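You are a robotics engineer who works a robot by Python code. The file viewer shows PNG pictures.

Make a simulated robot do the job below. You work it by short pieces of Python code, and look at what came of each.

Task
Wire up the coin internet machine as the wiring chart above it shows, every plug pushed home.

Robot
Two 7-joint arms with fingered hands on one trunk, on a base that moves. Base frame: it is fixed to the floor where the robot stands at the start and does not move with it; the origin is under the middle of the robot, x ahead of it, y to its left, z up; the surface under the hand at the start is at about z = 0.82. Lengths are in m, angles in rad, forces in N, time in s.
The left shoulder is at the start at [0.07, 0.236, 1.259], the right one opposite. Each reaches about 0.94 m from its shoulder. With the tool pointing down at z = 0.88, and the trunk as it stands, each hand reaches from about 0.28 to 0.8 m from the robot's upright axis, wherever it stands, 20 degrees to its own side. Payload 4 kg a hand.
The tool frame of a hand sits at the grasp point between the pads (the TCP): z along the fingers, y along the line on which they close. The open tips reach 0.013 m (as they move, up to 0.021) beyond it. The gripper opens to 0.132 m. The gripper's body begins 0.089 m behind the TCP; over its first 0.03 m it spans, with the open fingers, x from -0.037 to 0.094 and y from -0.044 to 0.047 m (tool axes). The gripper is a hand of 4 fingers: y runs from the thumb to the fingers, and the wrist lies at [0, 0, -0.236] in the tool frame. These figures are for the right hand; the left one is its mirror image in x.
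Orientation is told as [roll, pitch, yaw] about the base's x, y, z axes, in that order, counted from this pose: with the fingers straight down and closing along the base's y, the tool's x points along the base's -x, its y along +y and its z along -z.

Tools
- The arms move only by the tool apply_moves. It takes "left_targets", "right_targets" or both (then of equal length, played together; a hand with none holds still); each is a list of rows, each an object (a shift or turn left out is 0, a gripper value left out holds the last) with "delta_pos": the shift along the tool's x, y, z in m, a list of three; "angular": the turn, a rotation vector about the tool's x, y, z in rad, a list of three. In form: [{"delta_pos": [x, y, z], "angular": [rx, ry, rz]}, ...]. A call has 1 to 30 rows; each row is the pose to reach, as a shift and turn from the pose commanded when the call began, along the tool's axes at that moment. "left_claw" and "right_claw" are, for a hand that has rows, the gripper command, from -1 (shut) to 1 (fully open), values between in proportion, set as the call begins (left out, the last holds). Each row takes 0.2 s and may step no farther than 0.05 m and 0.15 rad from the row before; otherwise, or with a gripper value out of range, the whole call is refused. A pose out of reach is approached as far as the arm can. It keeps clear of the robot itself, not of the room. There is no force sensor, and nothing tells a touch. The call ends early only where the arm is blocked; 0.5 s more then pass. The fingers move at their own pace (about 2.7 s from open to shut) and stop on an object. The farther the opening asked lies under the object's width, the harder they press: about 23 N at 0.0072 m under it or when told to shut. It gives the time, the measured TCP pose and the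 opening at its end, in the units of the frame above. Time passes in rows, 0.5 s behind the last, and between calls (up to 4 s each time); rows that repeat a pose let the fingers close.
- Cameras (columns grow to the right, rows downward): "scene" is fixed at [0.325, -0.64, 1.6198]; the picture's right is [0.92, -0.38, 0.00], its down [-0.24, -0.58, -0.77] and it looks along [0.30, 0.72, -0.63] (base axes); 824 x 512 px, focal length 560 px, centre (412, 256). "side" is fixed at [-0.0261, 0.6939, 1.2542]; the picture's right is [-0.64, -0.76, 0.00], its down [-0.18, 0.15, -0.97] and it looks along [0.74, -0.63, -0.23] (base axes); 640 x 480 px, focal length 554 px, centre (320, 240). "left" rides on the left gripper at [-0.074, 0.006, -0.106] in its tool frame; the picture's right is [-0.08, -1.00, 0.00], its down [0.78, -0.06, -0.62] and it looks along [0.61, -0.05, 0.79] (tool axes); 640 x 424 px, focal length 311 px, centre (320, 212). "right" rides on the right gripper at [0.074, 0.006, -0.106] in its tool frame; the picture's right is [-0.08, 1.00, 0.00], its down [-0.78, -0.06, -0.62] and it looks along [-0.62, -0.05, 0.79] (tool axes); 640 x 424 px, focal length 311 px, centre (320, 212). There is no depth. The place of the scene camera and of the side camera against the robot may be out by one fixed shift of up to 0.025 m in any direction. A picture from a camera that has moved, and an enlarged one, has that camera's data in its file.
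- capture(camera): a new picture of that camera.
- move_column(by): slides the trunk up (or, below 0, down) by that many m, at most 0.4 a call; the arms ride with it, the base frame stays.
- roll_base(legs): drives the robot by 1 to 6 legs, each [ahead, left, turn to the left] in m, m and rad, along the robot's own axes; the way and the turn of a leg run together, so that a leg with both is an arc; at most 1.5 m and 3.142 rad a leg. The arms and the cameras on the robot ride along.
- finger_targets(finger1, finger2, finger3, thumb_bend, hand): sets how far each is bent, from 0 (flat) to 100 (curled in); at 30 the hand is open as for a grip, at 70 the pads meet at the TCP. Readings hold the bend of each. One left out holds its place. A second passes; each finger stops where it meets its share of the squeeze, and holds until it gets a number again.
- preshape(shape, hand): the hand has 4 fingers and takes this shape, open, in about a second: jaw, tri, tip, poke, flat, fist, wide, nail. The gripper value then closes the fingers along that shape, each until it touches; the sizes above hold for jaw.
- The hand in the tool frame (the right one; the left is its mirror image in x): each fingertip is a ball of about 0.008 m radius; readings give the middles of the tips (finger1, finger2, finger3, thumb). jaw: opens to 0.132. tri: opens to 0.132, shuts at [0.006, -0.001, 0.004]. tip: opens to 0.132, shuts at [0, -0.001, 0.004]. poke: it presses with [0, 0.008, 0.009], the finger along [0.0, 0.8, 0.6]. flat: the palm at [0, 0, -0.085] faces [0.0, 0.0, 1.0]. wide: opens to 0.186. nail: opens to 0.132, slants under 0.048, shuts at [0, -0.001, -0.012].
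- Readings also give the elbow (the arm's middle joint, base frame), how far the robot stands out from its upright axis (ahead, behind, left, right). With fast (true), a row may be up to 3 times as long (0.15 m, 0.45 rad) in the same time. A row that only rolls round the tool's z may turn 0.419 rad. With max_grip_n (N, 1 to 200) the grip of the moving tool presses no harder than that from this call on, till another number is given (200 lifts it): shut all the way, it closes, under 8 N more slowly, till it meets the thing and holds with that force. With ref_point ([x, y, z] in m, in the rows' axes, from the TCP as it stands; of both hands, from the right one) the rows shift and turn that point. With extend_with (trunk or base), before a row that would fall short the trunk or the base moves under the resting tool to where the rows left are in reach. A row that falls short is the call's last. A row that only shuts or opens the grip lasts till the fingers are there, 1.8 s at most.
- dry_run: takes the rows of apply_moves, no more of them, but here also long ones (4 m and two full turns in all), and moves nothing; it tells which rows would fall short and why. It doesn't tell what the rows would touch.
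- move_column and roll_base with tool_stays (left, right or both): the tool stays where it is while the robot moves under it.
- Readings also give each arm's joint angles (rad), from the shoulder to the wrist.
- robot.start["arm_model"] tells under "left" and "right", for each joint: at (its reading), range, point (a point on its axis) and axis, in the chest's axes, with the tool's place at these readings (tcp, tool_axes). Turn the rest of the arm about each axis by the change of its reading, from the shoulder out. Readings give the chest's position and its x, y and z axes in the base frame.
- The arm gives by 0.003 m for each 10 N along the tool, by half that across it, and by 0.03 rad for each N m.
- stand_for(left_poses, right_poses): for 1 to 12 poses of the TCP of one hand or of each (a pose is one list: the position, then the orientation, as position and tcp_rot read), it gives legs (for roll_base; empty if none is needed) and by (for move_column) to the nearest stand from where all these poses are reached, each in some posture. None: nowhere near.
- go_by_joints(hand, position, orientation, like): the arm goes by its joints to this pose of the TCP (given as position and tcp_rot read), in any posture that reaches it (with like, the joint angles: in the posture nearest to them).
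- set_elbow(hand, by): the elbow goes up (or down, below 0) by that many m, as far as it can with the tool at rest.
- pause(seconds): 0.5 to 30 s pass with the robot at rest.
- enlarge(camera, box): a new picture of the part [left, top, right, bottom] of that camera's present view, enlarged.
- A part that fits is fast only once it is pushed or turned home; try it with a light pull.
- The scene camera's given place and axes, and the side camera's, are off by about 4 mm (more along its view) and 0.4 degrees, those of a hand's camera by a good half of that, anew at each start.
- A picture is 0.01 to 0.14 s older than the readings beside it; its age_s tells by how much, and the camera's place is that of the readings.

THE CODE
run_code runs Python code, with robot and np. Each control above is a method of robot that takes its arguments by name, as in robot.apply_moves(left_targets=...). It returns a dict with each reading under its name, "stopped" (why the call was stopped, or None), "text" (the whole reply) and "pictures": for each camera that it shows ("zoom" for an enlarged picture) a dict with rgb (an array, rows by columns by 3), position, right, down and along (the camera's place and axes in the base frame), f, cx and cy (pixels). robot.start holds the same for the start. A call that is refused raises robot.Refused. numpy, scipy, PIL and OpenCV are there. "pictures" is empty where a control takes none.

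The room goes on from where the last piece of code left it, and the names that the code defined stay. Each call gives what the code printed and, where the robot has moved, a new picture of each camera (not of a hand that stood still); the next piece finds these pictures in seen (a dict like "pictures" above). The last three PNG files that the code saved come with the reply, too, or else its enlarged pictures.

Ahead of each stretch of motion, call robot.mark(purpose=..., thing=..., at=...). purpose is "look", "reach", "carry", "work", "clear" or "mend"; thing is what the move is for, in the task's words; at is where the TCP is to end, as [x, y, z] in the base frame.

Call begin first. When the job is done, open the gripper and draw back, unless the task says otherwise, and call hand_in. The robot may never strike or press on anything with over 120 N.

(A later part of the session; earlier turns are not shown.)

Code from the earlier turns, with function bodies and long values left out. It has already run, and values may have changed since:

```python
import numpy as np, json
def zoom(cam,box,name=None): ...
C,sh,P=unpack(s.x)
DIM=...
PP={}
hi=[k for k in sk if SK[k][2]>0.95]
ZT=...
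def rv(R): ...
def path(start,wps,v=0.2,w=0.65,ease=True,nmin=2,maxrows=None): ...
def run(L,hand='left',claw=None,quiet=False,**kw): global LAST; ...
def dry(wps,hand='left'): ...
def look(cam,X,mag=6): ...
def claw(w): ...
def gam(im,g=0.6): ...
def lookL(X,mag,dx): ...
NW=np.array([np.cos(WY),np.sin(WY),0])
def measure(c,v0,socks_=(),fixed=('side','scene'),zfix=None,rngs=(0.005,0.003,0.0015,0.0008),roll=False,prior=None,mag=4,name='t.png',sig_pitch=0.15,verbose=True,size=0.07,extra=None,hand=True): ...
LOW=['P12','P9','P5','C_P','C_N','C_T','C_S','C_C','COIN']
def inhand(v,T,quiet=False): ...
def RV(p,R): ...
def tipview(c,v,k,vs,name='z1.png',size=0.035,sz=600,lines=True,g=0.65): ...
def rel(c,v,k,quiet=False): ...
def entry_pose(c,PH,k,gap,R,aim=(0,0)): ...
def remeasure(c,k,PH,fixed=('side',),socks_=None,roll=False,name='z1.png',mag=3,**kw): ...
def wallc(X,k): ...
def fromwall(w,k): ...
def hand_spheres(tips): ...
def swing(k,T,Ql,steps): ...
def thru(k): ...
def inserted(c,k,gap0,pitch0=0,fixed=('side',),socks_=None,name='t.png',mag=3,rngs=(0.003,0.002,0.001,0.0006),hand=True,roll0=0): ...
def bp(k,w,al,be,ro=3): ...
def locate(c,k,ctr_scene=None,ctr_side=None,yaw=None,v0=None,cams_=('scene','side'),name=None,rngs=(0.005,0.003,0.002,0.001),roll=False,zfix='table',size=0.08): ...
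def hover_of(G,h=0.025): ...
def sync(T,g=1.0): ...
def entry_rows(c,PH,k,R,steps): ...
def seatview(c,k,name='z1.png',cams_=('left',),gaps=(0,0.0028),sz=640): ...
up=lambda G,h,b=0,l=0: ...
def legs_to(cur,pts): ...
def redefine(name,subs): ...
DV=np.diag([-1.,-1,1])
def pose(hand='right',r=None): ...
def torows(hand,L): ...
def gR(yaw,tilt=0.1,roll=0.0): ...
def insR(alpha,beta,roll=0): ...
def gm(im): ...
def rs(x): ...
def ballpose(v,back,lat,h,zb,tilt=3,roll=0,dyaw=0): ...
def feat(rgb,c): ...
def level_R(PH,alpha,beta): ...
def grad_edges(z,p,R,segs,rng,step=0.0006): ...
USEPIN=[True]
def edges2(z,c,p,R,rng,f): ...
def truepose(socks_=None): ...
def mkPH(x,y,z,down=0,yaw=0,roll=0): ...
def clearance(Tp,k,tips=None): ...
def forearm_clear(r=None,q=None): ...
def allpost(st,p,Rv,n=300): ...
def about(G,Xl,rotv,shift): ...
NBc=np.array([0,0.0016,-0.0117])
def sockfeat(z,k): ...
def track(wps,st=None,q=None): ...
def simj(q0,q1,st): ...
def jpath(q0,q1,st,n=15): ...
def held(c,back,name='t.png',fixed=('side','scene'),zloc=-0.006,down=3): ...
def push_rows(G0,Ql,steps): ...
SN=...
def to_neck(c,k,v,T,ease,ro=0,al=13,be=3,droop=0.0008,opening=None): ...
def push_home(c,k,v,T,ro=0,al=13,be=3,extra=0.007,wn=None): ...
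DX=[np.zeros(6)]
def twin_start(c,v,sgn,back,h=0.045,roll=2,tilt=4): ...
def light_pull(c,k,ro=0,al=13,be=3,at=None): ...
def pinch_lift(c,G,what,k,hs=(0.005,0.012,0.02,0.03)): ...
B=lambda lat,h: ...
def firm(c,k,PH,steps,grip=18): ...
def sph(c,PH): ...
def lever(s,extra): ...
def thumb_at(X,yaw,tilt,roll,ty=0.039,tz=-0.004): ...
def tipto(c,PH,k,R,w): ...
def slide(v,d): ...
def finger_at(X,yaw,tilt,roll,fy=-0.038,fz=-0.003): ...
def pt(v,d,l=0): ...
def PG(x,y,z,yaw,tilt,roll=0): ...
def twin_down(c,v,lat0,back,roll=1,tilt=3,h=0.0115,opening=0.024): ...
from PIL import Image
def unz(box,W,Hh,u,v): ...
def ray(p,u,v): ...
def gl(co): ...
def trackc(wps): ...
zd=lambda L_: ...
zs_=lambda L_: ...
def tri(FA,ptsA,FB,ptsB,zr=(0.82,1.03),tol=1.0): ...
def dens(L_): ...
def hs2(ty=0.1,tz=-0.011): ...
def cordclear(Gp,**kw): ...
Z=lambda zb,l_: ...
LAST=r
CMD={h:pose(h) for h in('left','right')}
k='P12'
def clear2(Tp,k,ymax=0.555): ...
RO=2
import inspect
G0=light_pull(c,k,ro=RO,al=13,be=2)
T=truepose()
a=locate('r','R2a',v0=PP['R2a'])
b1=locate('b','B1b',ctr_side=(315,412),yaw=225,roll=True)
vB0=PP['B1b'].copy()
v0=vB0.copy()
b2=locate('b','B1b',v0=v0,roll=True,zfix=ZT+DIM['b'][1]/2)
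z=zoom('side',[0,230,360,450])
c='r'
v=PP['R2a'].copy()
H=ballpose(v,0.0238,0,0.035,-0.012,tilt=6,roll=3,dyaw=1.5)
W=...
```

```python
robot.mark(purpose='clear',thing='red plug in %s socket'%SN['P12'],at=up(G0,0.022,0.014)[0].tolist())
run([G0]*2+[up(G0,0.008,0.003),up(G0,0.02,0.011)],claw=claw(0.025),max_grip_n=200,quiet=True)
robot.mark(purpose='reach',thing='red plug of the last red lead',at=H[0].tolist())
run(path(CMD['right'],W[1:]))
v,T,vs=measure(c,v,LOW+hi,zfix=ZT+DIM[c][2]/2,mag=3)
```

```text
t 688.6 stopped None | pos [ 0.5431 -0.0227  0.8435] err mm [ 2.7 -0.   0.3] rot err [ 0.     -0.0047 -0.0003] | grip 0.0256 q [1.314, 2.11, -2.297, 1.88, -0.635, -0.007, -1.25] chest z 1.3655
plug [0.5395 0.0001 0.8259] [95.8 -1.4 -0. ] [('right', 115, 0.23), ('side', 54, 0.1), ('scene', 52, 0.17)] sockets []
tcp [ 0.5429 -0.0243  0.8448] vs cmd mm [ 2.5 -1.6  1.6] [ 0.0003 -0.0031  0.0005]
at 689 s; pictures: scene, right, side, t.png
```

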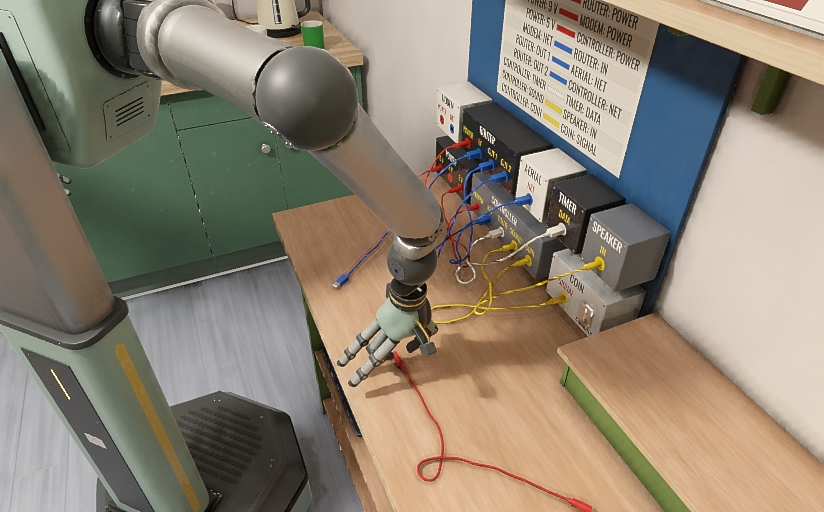

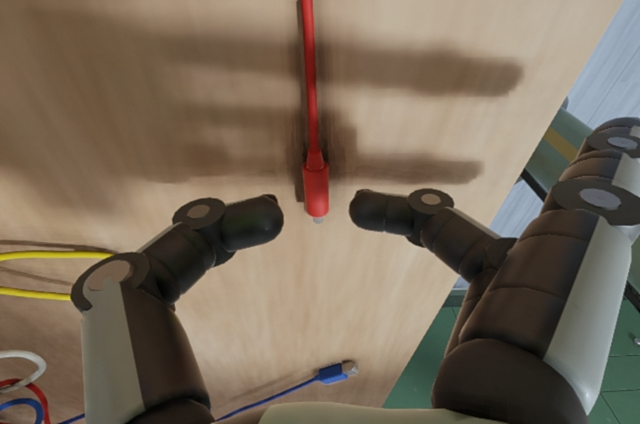

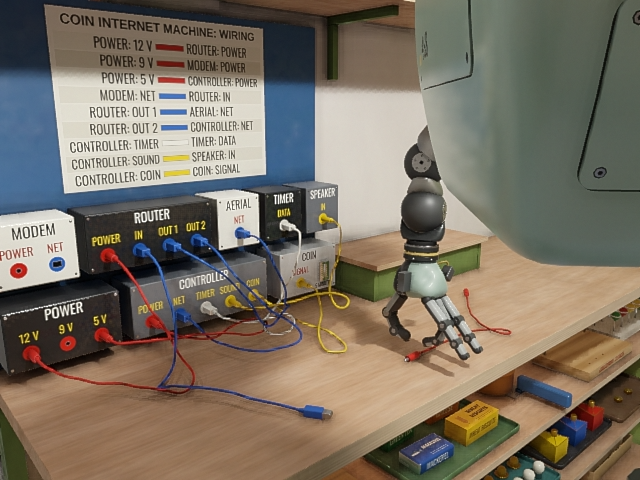

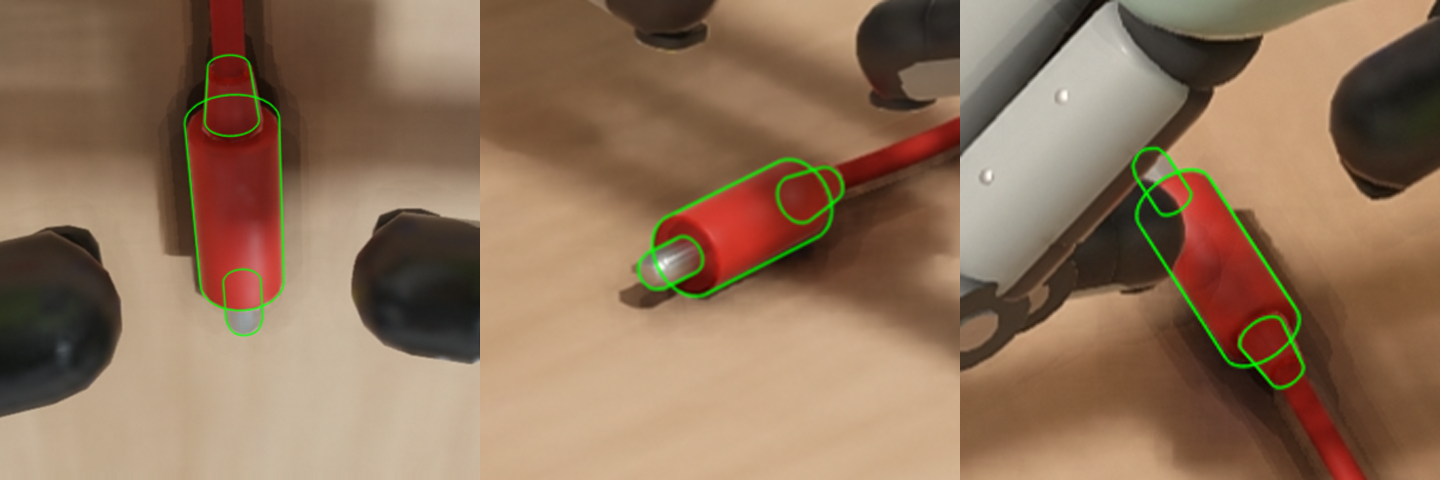

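```python
PP['R2a']=v.copy();k='P9'
sync(T,0.7)
G=ballpose(v,0.0238,0,0.0088,-0.012,tilt=6,roll=3,dyaw=1.5)
robot.mark(purpose='reach',thing='red plug of the last red lead',at=G[0].tolist())
run(path(CMD['right'],[G],v=0.045,nmin=4))
v,T,vs=measure(c,v,LOW+hi,zfix=ZT+DIM[c][2]/2,mag=3)
inhand(v,T);print(LAST['right_fingertips'])
```

```text
t 690.1 stopped None | pos [ 0.5389 -0.0214  0.8159] err mm [-1.3  1.2 -1.1] rot err [ 0.0014 -0.0075  0.0006] | grip 0.0259 q [1.386, 2.056, -2.428, 1.827, -0.562, -0.021, -1.239] chest z 1.3667
plug [0.5395 0.0002 0.826 ] [95.7 -1.5 -0. ] [('right', 124, 0.22), ('side', 52, 0.12), ('scene', 44, 0.14)] sockets []
tcp [ 0.5404 -0.0233  0.8186] vs cmd mm [ 0.2 -0.7  1.6] [ 0.0007 -0.0069  0.0014]
in hand: shoulder [24.1  1.8 -5. ] axis at pinch (y,z) mm [ 1.1 -6.9] nose-down 4.4 yaw(to fingers) 1.6
[[0.0232, 0.1038, -0.0127], [-0.0005, 0.0217, -0.0114], [-0.023, 0.1026, -0.0121], [0.0002, -0.0205, -0.0131]]
at 690 s; pictures: scene, right, side, t.png
```

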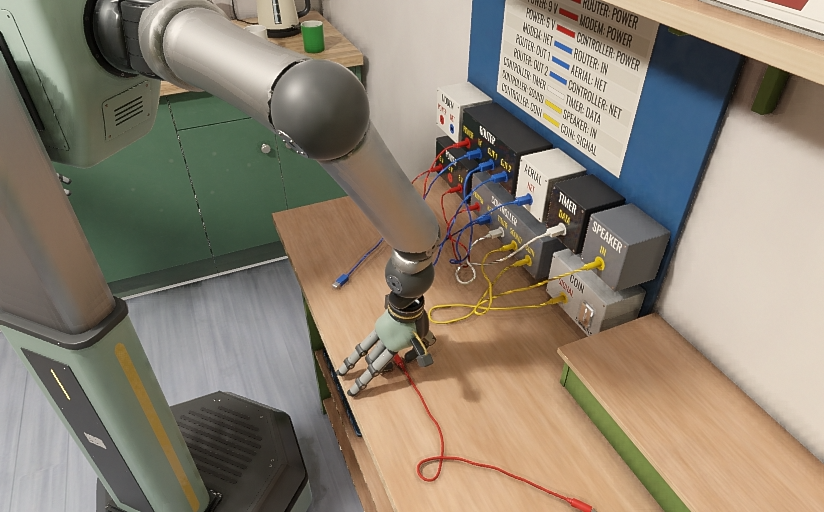

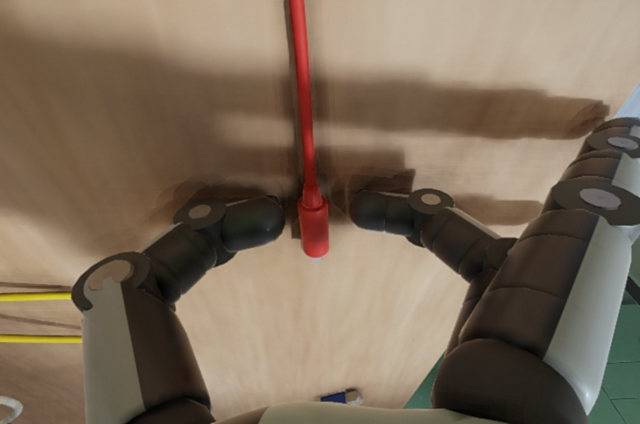

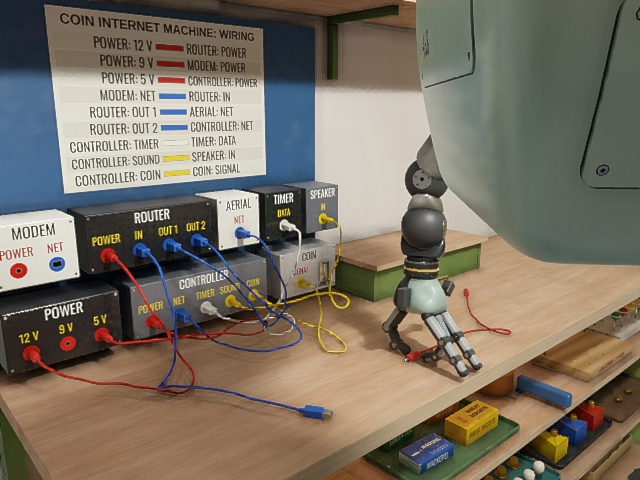

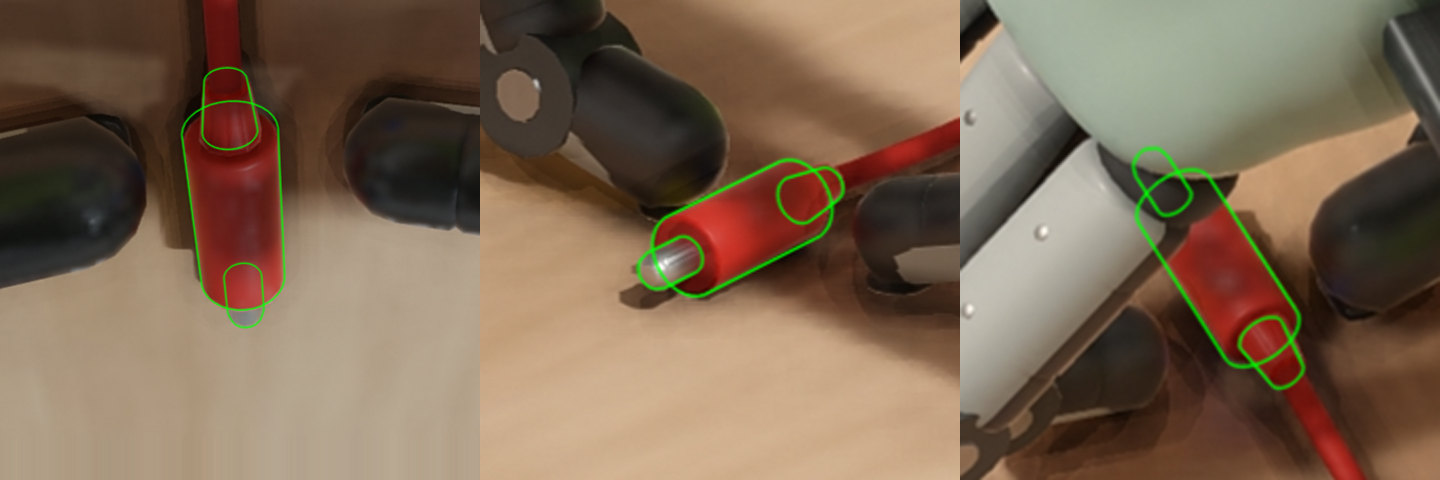

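```python
pinch_lift(c,G,'red plug',k)
v,T,PH=held(c,0.0238)
```

```text
t 694.0 stopped None | pos [ 0.5377 -0.0209  0.8454] err mm [-2.5  1.7 -1.6] rot err [ 0.0011  0.0025 -0.0003] | grip 0.0072 q [1.316, 2.119, -2.295, 1.894, -0.644, -0.012, -1.237] chest z 1.3664
[[0.0229, 0.0921, -0.0022], [-0.0001, 0.009, -0.011], [-0.0231, 0.0906, -0.0031], [-0.0001, -0.0151, -0.0127]] [11.0, 74.0, 12.0, 90.0]
plug [0.5387 0.0012 0.8537] [97.1 -0.7 -0. ] [('right', 97, 0.27), ('side', 43, 0.13), ('scene', 32, 0.23)] sockets []
tcp [ 0.5385 -0.0218  0.8468] vs cmd mm [-1.7  0.7 -0.2] [0.0022 0.0023 0.0011]
in hand: shoulder [23.4  2.8 -4.6] axis at pinch (y,z) mm [ 2.7 -6.8] nose-down 5.5 yaw(to fingers) 0.2
at 694 s; pictures: scene, right, side, t.png
```

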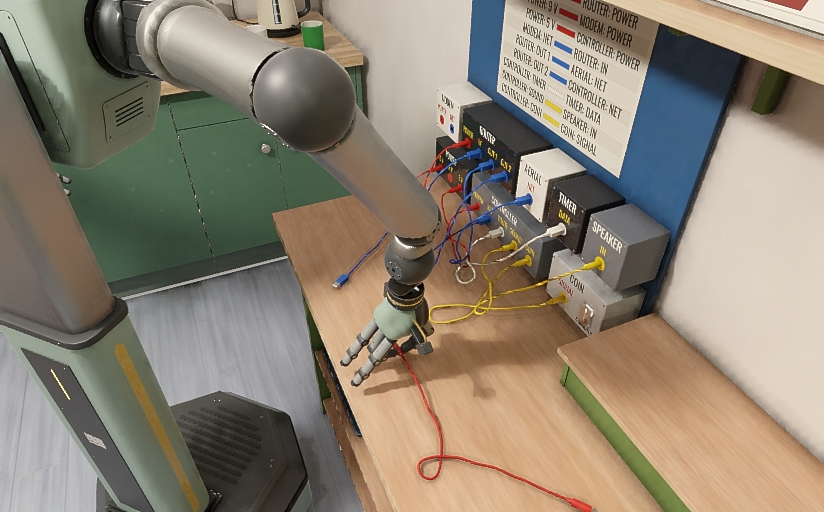

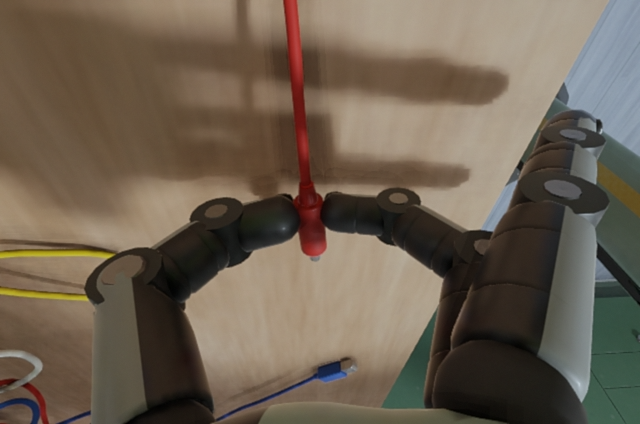

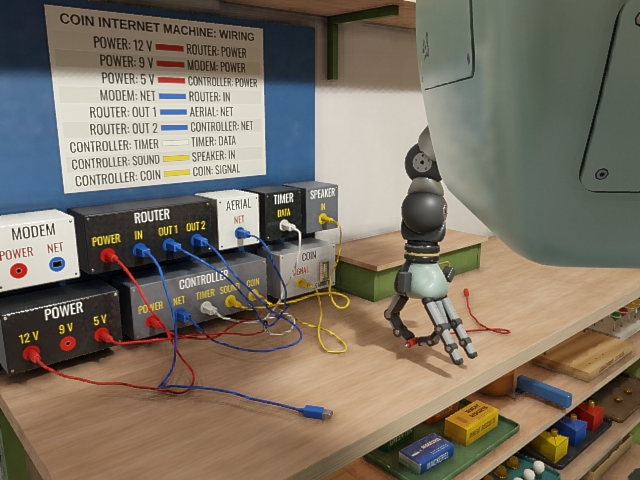

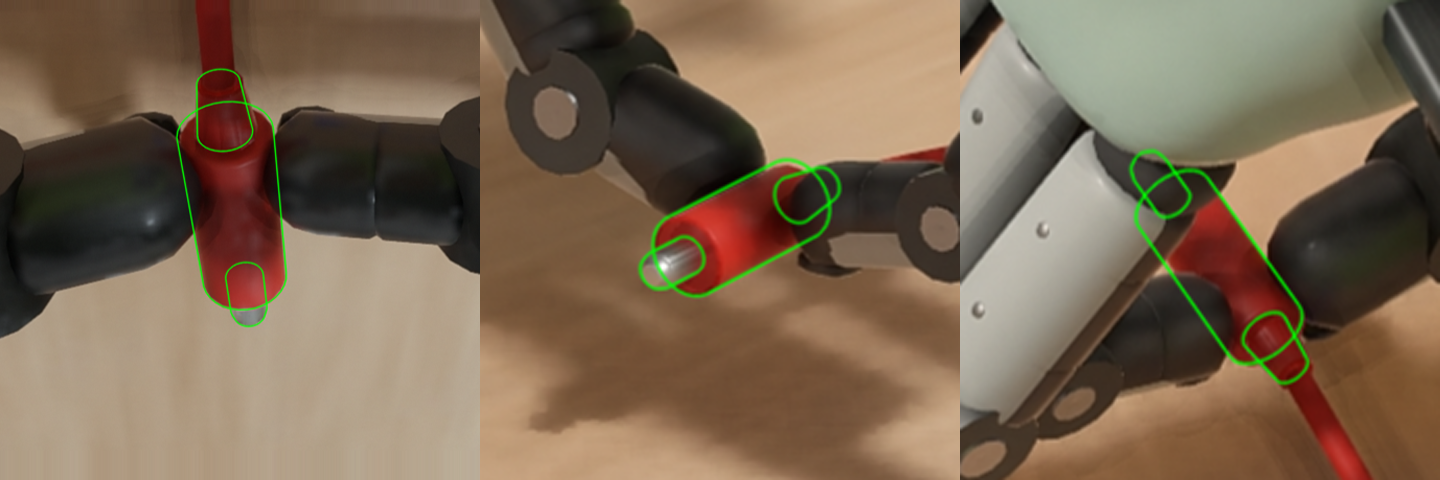

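```python
RO=2
PRE=entry_pose(c,PH,k,0.010,insR(8,2,RO))
W=[PG(0.538,0.08,0.87,94,6,3),PG(0.545,0.25,0.885,85,6,3),PG(0.565,0.42,0.89,62,7,3),PG(0.63,0.50,0.89,30,8,3),PG(0.73,0.48,0.88,8,8,2),up(PRE,0.003,0.025),PRE]
print(dry(W));print(trackc(W));print(PRE[0],clear2(PRE,k))
```

```text
every row is in reach
right fingertips at the last pose, as now bent (base frame): [[0.797, 0.551, 0.865], [0.823, 0.469, 0.873], [0.842, 0.552, 0.871], [0.824, 0.445, 0.874]]
(array([ 1.34,  0.76, -1.85,  1.04, -1.01, -0.03,  1.06]), 'margin', np.float64(0.27), 'shelf', 0.173, 0.182)
[0.8262 0.4588 0.8637] (15.2, 5)
at 694 s; pictures: scene, side
```

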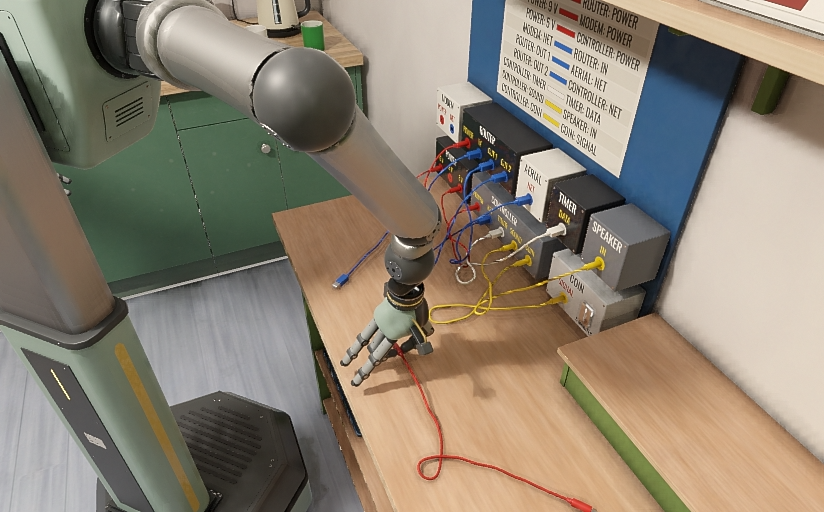

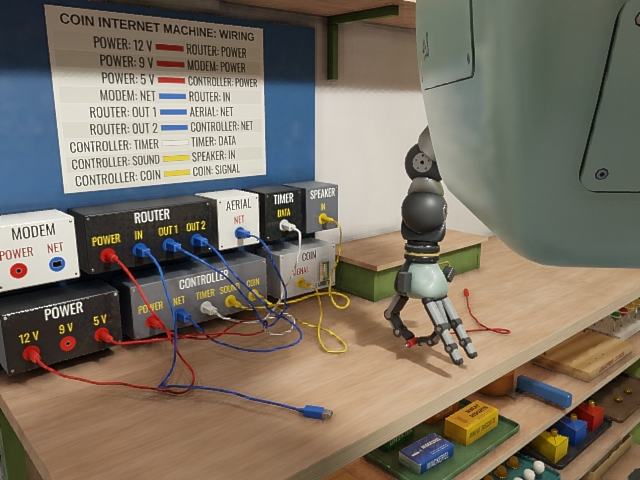

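```python
def nbclear(Tp,kn,tips=None,r=0.0065):
    S_=hand_spheres(np.array(LAST['right_fingertips'])@DV if tips is None else tips);X_=Tp[0]+S_[:,:3]@Tp[1].T
    A=np.array([P[kn]-NW*d for d in np.linspace(0,0.036,19)]);D=np.linalg.norm(X_[:,None]-A[None],axis=2).min(1)-S_[:,3]-r
    return round(float(D.min())*1e3,1),int(D.argmin())
print(nbclear(PRE,'P12'),nbclear(up(PRE,0,-0.018),'P12'),nbclear(bp(k,[-0.03,0,0],13,3,2),'P12'),nbclear(bp(k,[-0.03,0,0],13,3,2),'P5'))
robot.mark(purpose='carry',thing='red plug, to %s socket'%SN[k],at=PRE[0].tolist())
L=path(CMD['right'],W,v=0.15);print(len(L))
run(L)
v,T,PH=remeasure(c,k,PH,fixed=('side','scene'))
```

```text
(14.0, 5) (14.0, 5) (13.6, 5) (76.1, 12)
28
t 700.1 stopped None | pos [0.8251 0.4596 0.8608] err mm [-1.1  0.8 -2.9] rot err [ 0.0019 -0.0024  0.0028] | grip 0.0071 q [1.381, 0.794, -1.92, 1.1, -0.976, -0.016, 1.101] chest z 1.3642
plug [0.8473 0.4571 0.8695] [ 3.5 -2.8  0. ] [('right', 90, 0.1), ('side', 26, 0.11), ('scene', 12, 0.16)] sockets ['P9', 'C_P']
tcp [0.826  0.4588 0.8604] vs cmd mm [-0.1  0.  -3.3] [ 0.0033 -0.0019  0.0019]
in hand: shoulder [22.3  2.6 -6.2] axis at pinch (y,z) mm [ 2.6 -8.3] nose-down 5.4 yaw(to fingers) -0.2
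tip gap 11.5  tip off (left,up) 0.00 -2.25 | axis hits wall at (left,up) 0.44 -1.70 | shoulder gap 21.5 | nose-up 2.8 left 2.2 roll 0.0
at 700 s; pictures: scene, right, side, z1.png
```

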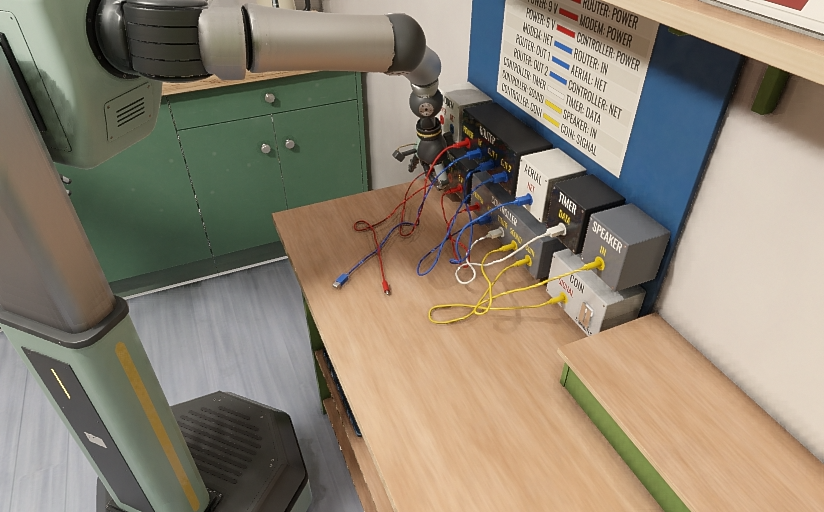

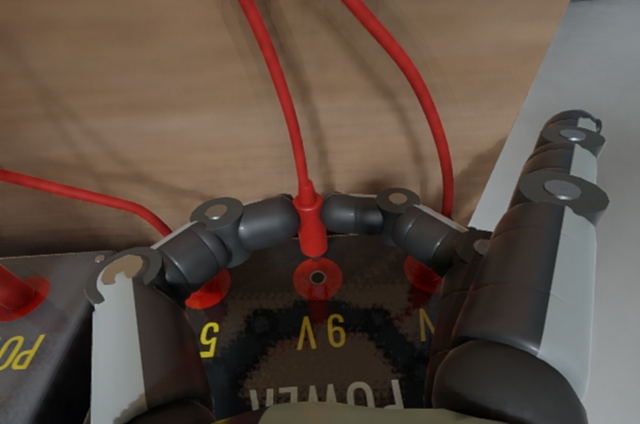

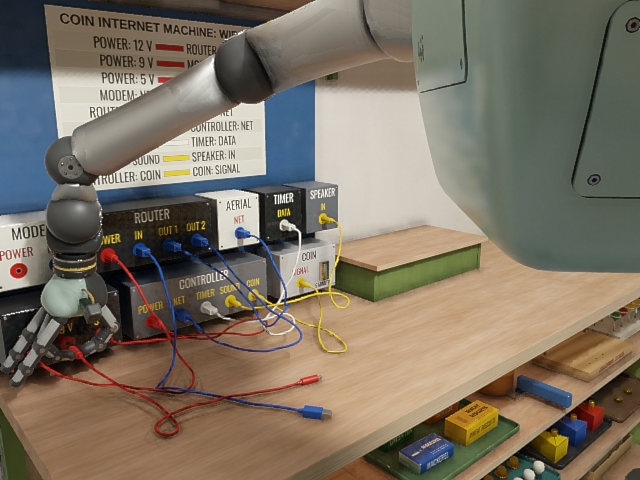

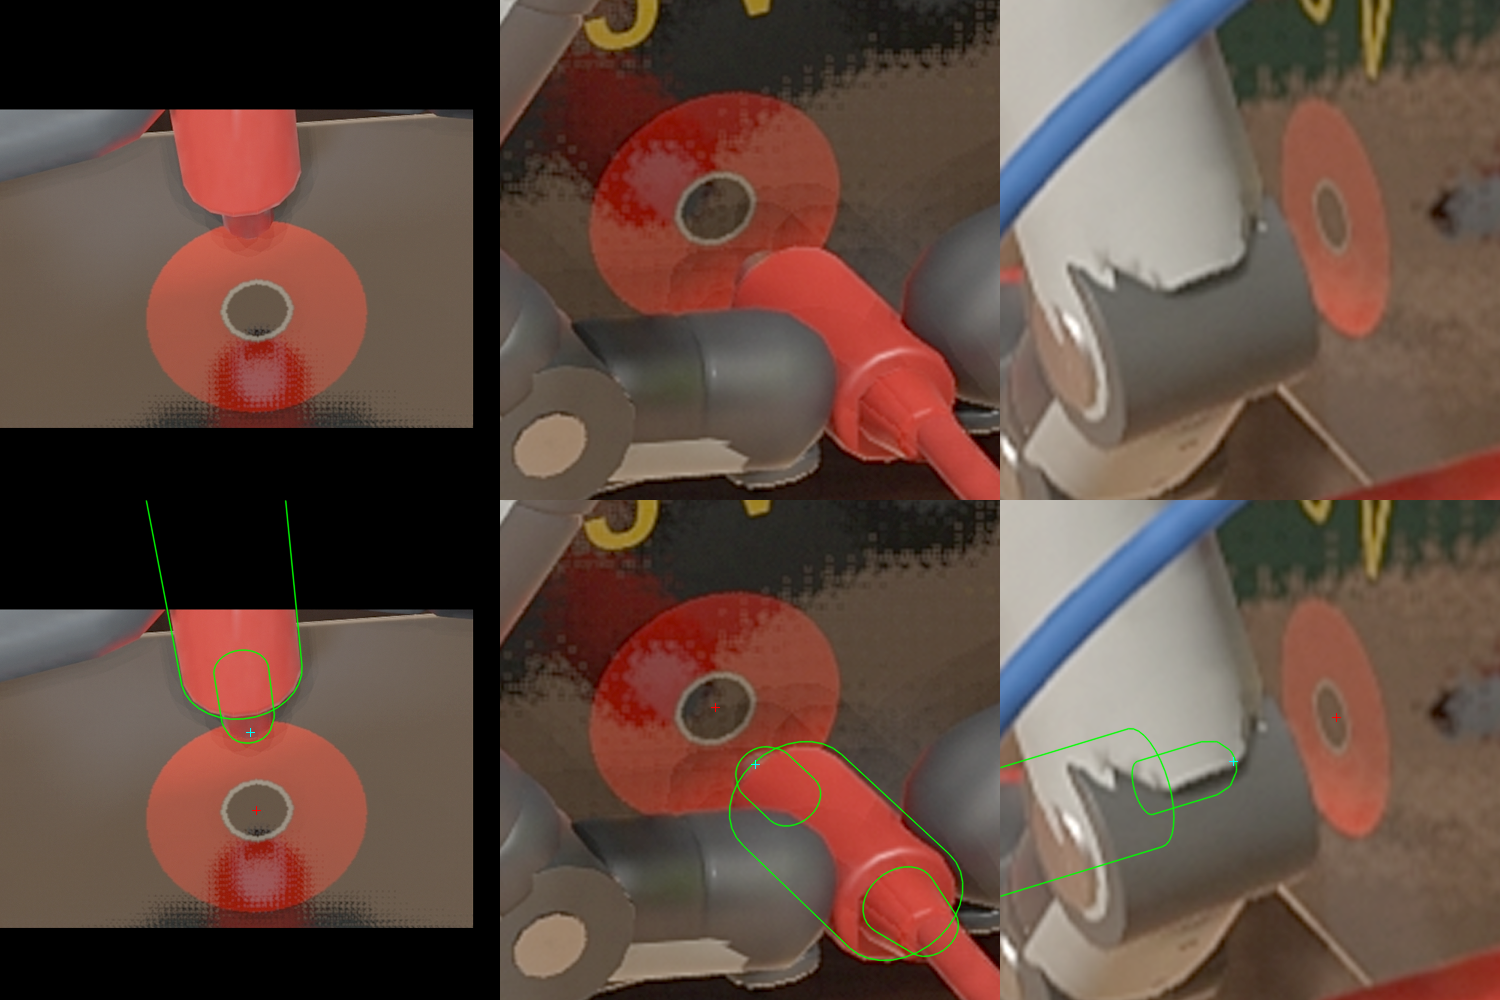

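```python
R_=insR(8,1.5,RO);sync(T,0.7)
L=[tipto(c,PH,k,R_,[-g,0,0.0005]) for g in (0.008,0.005,0.0028,0.0016)]
robot.mark(purpose='carry',thing='red plug, to %s socket'%SN[k],at=L[-1][0].tolist())
run(L)
T=truepose();v0=RV(T[0]+T[1]@PH[0],T[1]@PH[1]);v0[5]=0;rel(c,v0,k);print('vs cmd',np.round((T[0]-CMD['right'][0])*1e3,1))
vs=[lookL(P[k]-NW*0.008,5,DX[0]),look('side',P[k]-NW*0.008,6)]
tipview(c,v0,k,vs,'z1.png',size=0.04,sz=600)
```

```text
t 702.0 stopped None | pos [0.8354 0.4601 0.8638] err mm [-0.5  0.8  0.6] rot err [-0.0052 -0.0007  0.0025] | grip 0.0071 q [1.382, 0.768, -1.922, 1.042, -0.991, 0.009, 1.086] chest z 1.3642
tip gap 2.4  tip off (left,up) 0.39 0.83 | axis hits wall at (left,up) 0.46 0.94 | shoulder gap 12.3 | nose-up 2.6 left 1.7 roll 0.0
vs cmd [-0.8  0.3  0.3]
at 702 s; pictures: scene, right, side, z1.png
```

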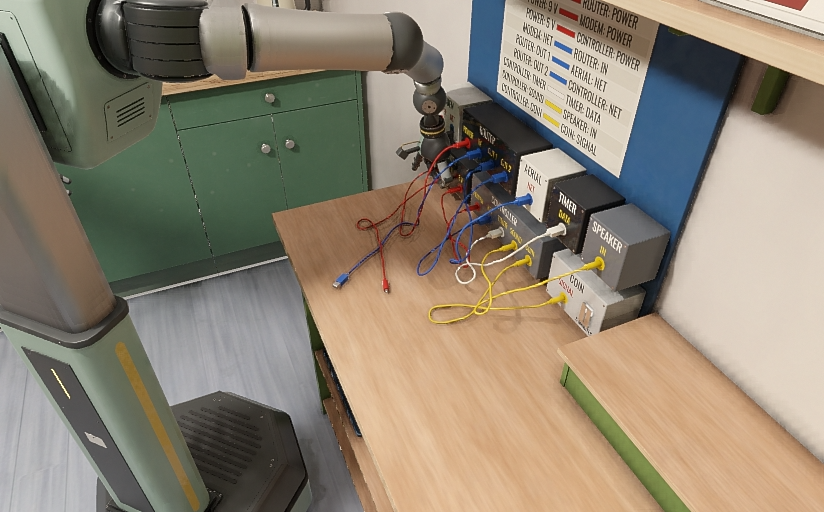

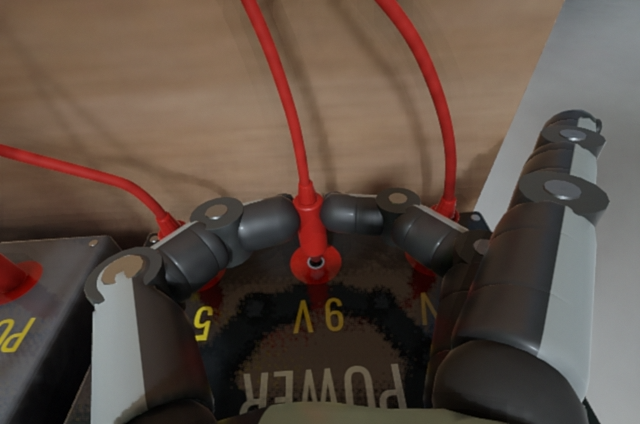

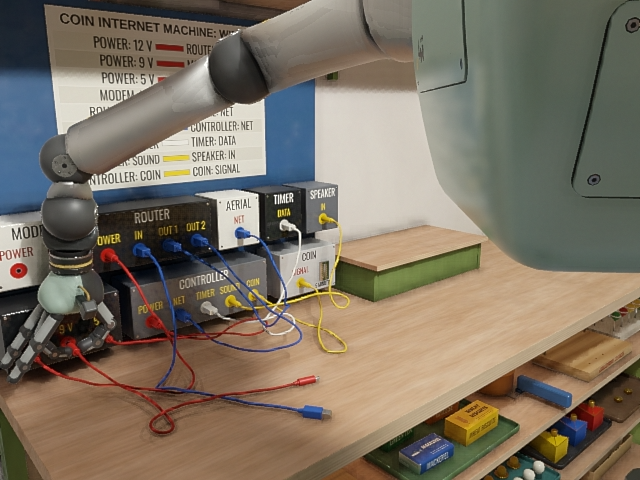

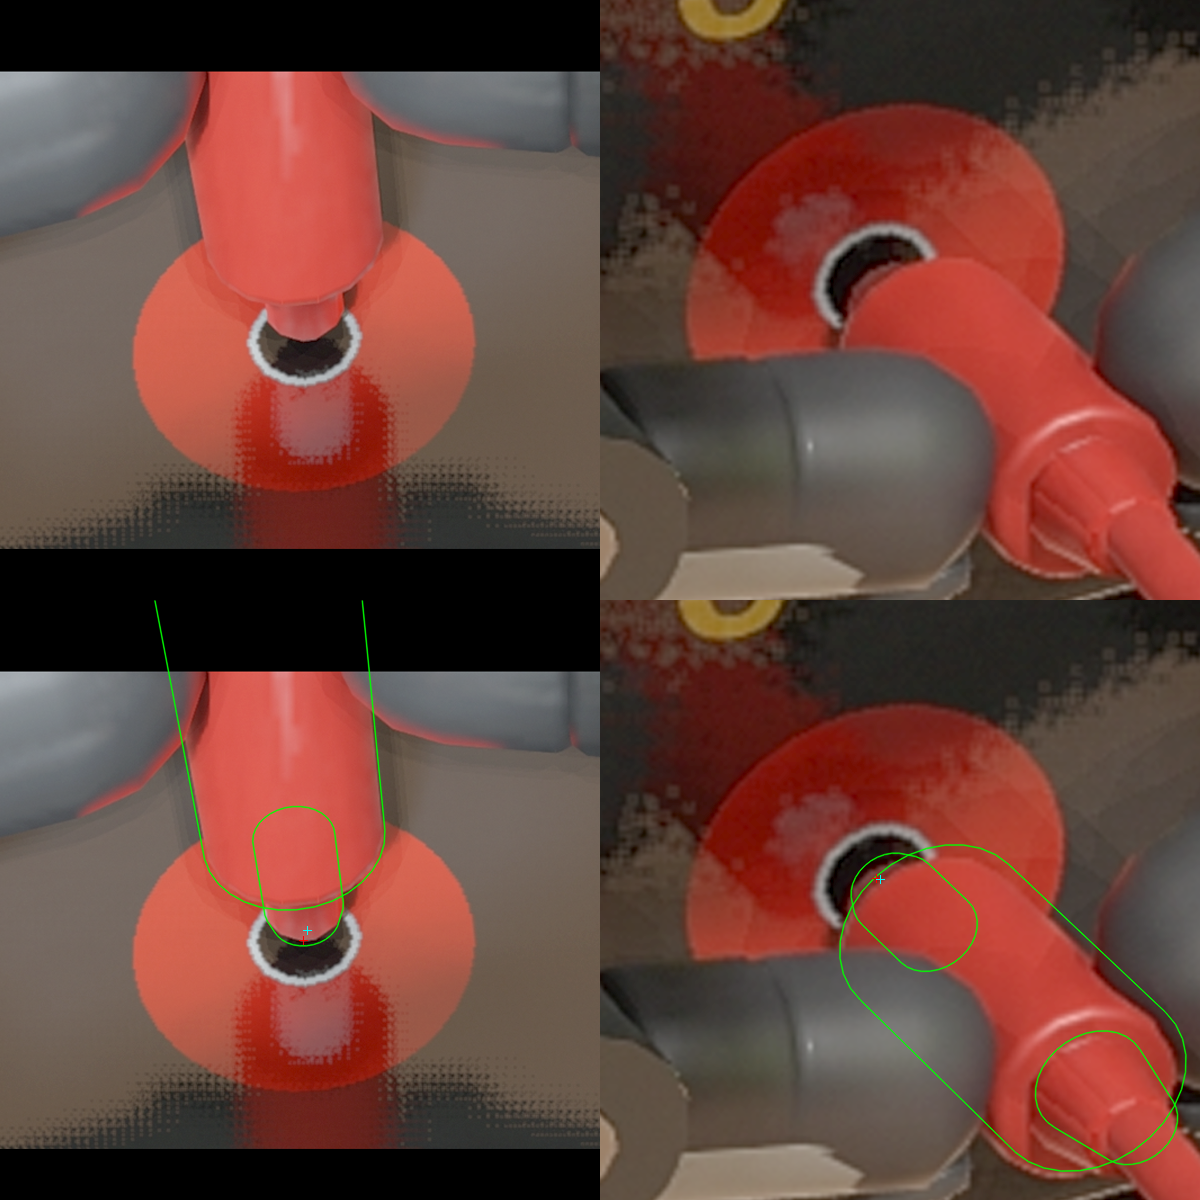

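```python
L=[tipto(c,PH,k,R_,[g,-0.0003,0.0004]) for g in (0.0,0.0016,0.003)]
robot.mark(purpose='work',thing='feed the red plug into %s socket'%SN[k],at=L[-1][0].tolist())
run(L)
T=truepose();v0=RV(T[0]+T[1]@PH[0],T[1]@PH[1]);v0[5]=0;rel(c,v0,k);print('vs cmd',np.round((T[0]-CMD['right'][0])*1e3,1))
vs=[lookL(P[k]-NW*0.008,5,DX[0]),look('side',P[k]-NW*0.008,6)]
tipview(c,v0,k,vs,'z1.png',size=0.04,sz=600)
USEPIN[0]=False
v,T,vs=inserted(c,k,0.0074,pitch0=2.5,fixed=('side',));PH2=inhand(v,T);print(LAST['right_fingertips'],LAST['right_bend'])
```

```text
t 702.9 stopped None | pos [0.8394 0.4606 0.8637] err mm [-1.1  1.5  0.6] rot err [-0.0052 -0.0007  0.0025] | grip 0.0071 q [1.382, 0.761, -1.923, 1.021, -0.991, 0.019, 1.075] chest z 1.3642
tip gap -1.3  tip off (left,up) 0.17 0.54 | axis hits wall at (left,up) 0.13 0.49 | shoulder gap 8.7 | nose-up 2.6 left 1.7 roll 0.0
vs cmd [-1.7  0.3  0.2]
plug [0.8602 0.4573 0.8721] [ 3.2 -2.8  0. ] [('right', 72, 0.16), ('side', 28, 0.25)] sockets []
tcp [0.8386 0.459  0.8628] vs cmd mm [-1.9 -0.1 -0.2] [-0.0058  0.0012  0.002 ]
tip gap -1.3  tip off (left,up) -0.15 0.31 | axis hits wall at (left,up) -0.20 0.24 | shoulder gap 8.7 | nose-up 2.8 left 1.9 roll 0.0
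in hand: shoulder [22.6  2.5 -6.3] axis at pinch (y,z) mm [ 2.6 -8.3] nose-down 5.1 yaw(to fingers) -0.4
[[0.0229, 0.0921, -0.0022], [-0.0001, 0.009, -0.011], [-0.0231, 0.0906, -0.0031], [-0.0001, -0.0151, -0.0127]] [11.0, 74.0, 12.0, 90.0]
at 703 s; pictures: scene, right, side, z1.png, t.png
```

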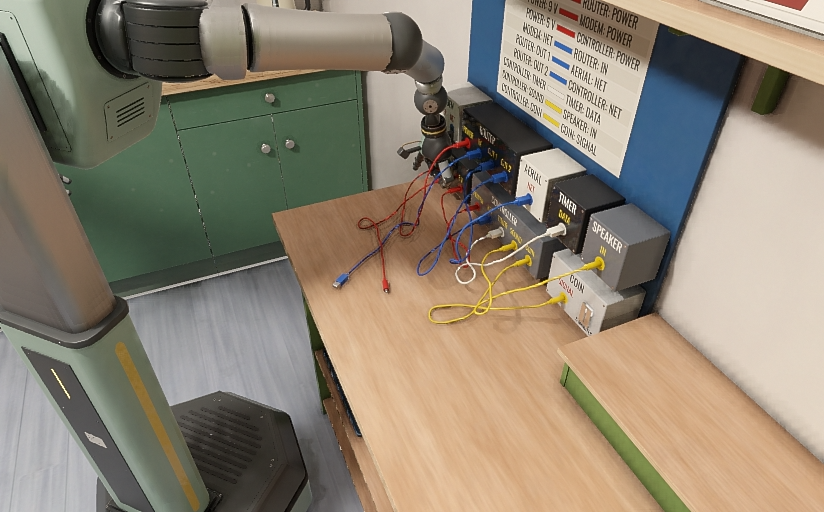

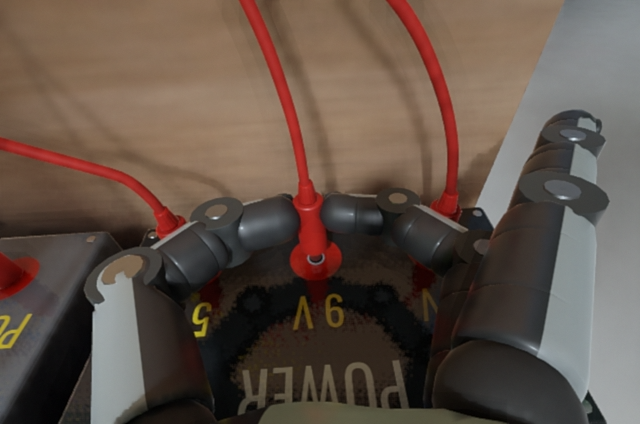

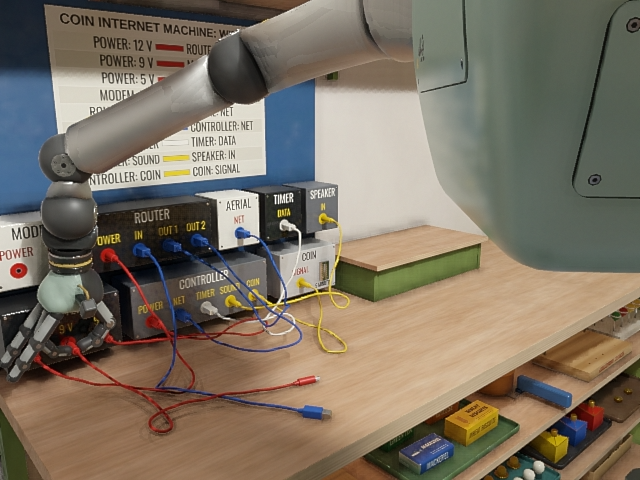

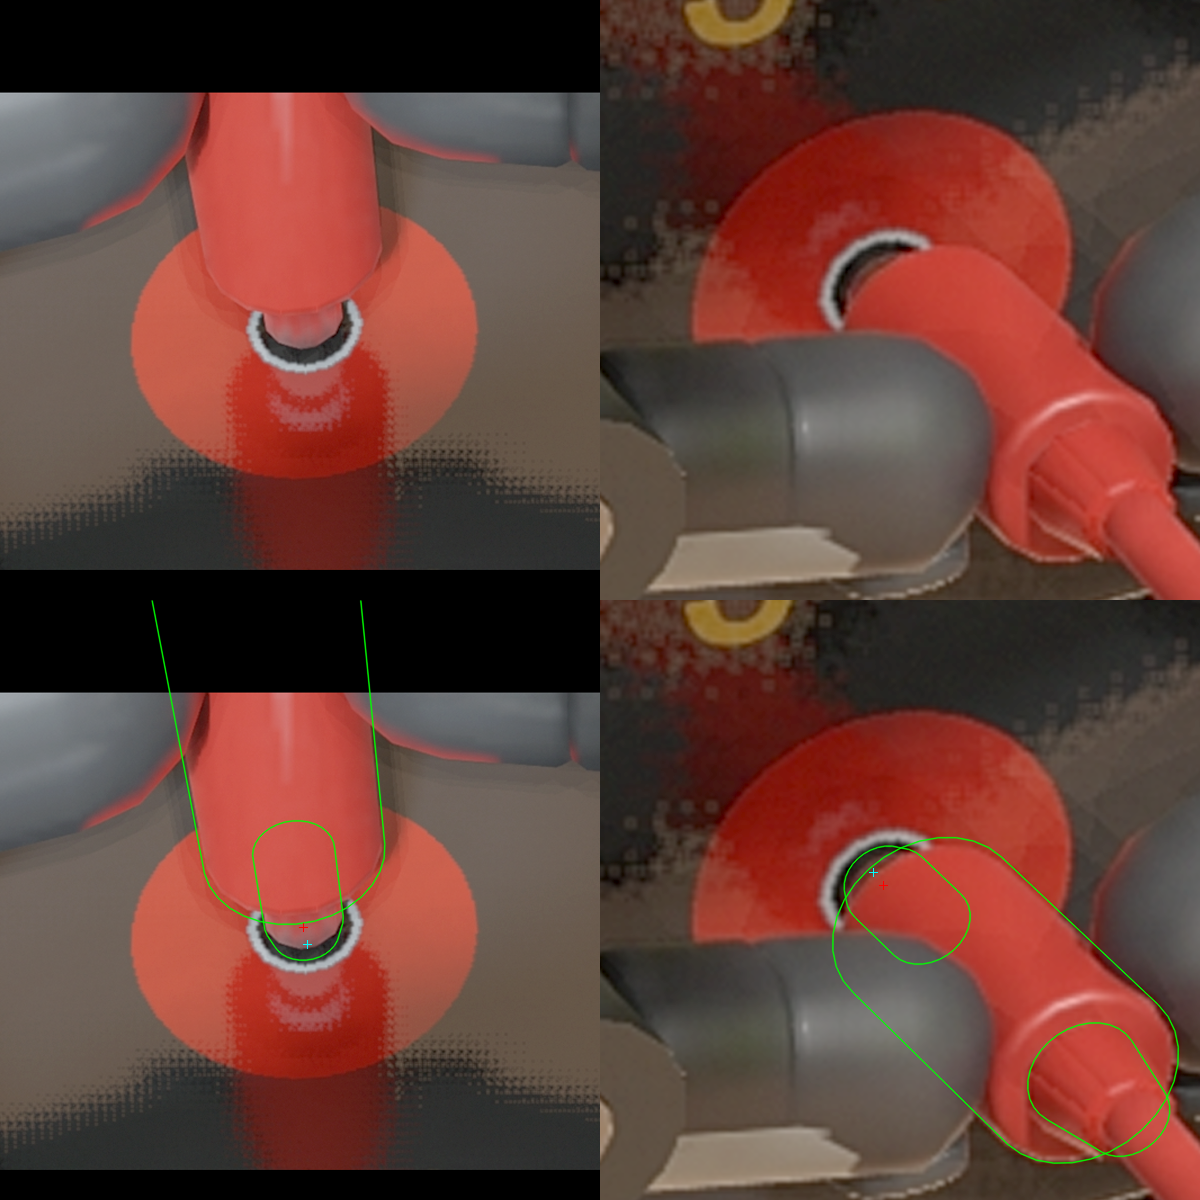

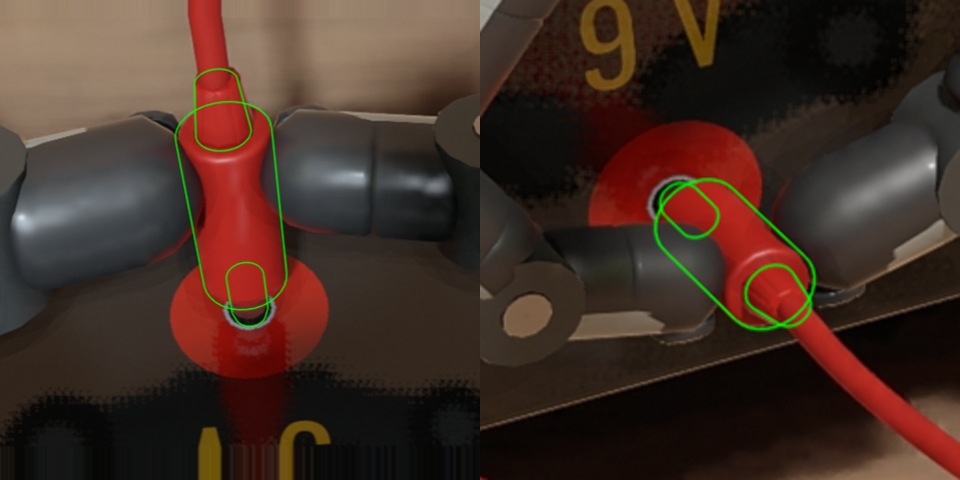

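```python
L=[tipto(c,PH,k,R_,[g,-0.0003,0.0007]) for g in (0.0037,0.0043)]
run(L)
v,T,vs=inserted(c,k,0.0074,pitch0=2.5,fixed=('side',));PH2=inhand(v,T);print(LAST['right_fingertips'],LAST['right_bend'])
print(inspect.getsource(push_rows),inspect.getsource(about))
```

```text
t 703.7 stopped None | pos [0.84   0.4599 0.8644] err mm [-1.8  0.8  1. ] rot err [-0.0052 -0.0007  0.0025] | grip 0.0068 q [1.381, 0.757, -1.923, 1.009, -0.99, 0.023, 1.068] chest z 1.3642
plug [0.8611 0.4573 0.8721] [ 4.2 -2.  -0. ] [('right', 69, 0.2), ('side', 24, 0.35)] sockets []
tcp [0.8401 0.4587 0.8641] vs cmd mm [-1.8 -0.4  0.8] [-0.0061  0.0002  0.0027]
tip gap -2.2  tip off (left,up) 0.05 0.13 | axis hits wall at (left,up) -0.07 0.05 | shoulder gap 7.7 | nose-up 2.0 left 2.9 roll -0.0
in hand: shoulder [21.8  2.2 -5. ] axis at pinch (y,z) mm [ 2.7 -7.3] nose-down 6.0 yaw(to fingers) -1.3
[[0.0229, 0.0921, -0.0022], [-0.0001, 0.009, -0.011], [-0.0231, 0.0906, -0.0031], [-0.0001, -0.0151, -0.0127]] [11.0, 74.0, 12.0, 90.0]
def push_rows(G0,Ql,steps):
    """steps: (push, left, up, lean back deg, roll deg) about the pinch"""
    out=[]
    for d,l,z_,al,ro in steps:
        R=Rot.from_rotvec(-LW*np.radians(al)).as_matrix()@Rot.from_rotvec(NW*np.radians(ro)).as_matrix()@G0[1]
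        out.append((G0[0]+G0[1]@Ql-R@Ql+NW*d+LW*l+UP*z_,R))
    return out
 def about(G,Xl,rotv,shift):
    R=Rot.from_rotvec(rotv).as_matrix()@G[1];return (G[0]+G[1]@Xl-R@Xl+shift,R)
at 704 s; pictures: scene, side, t.png
```

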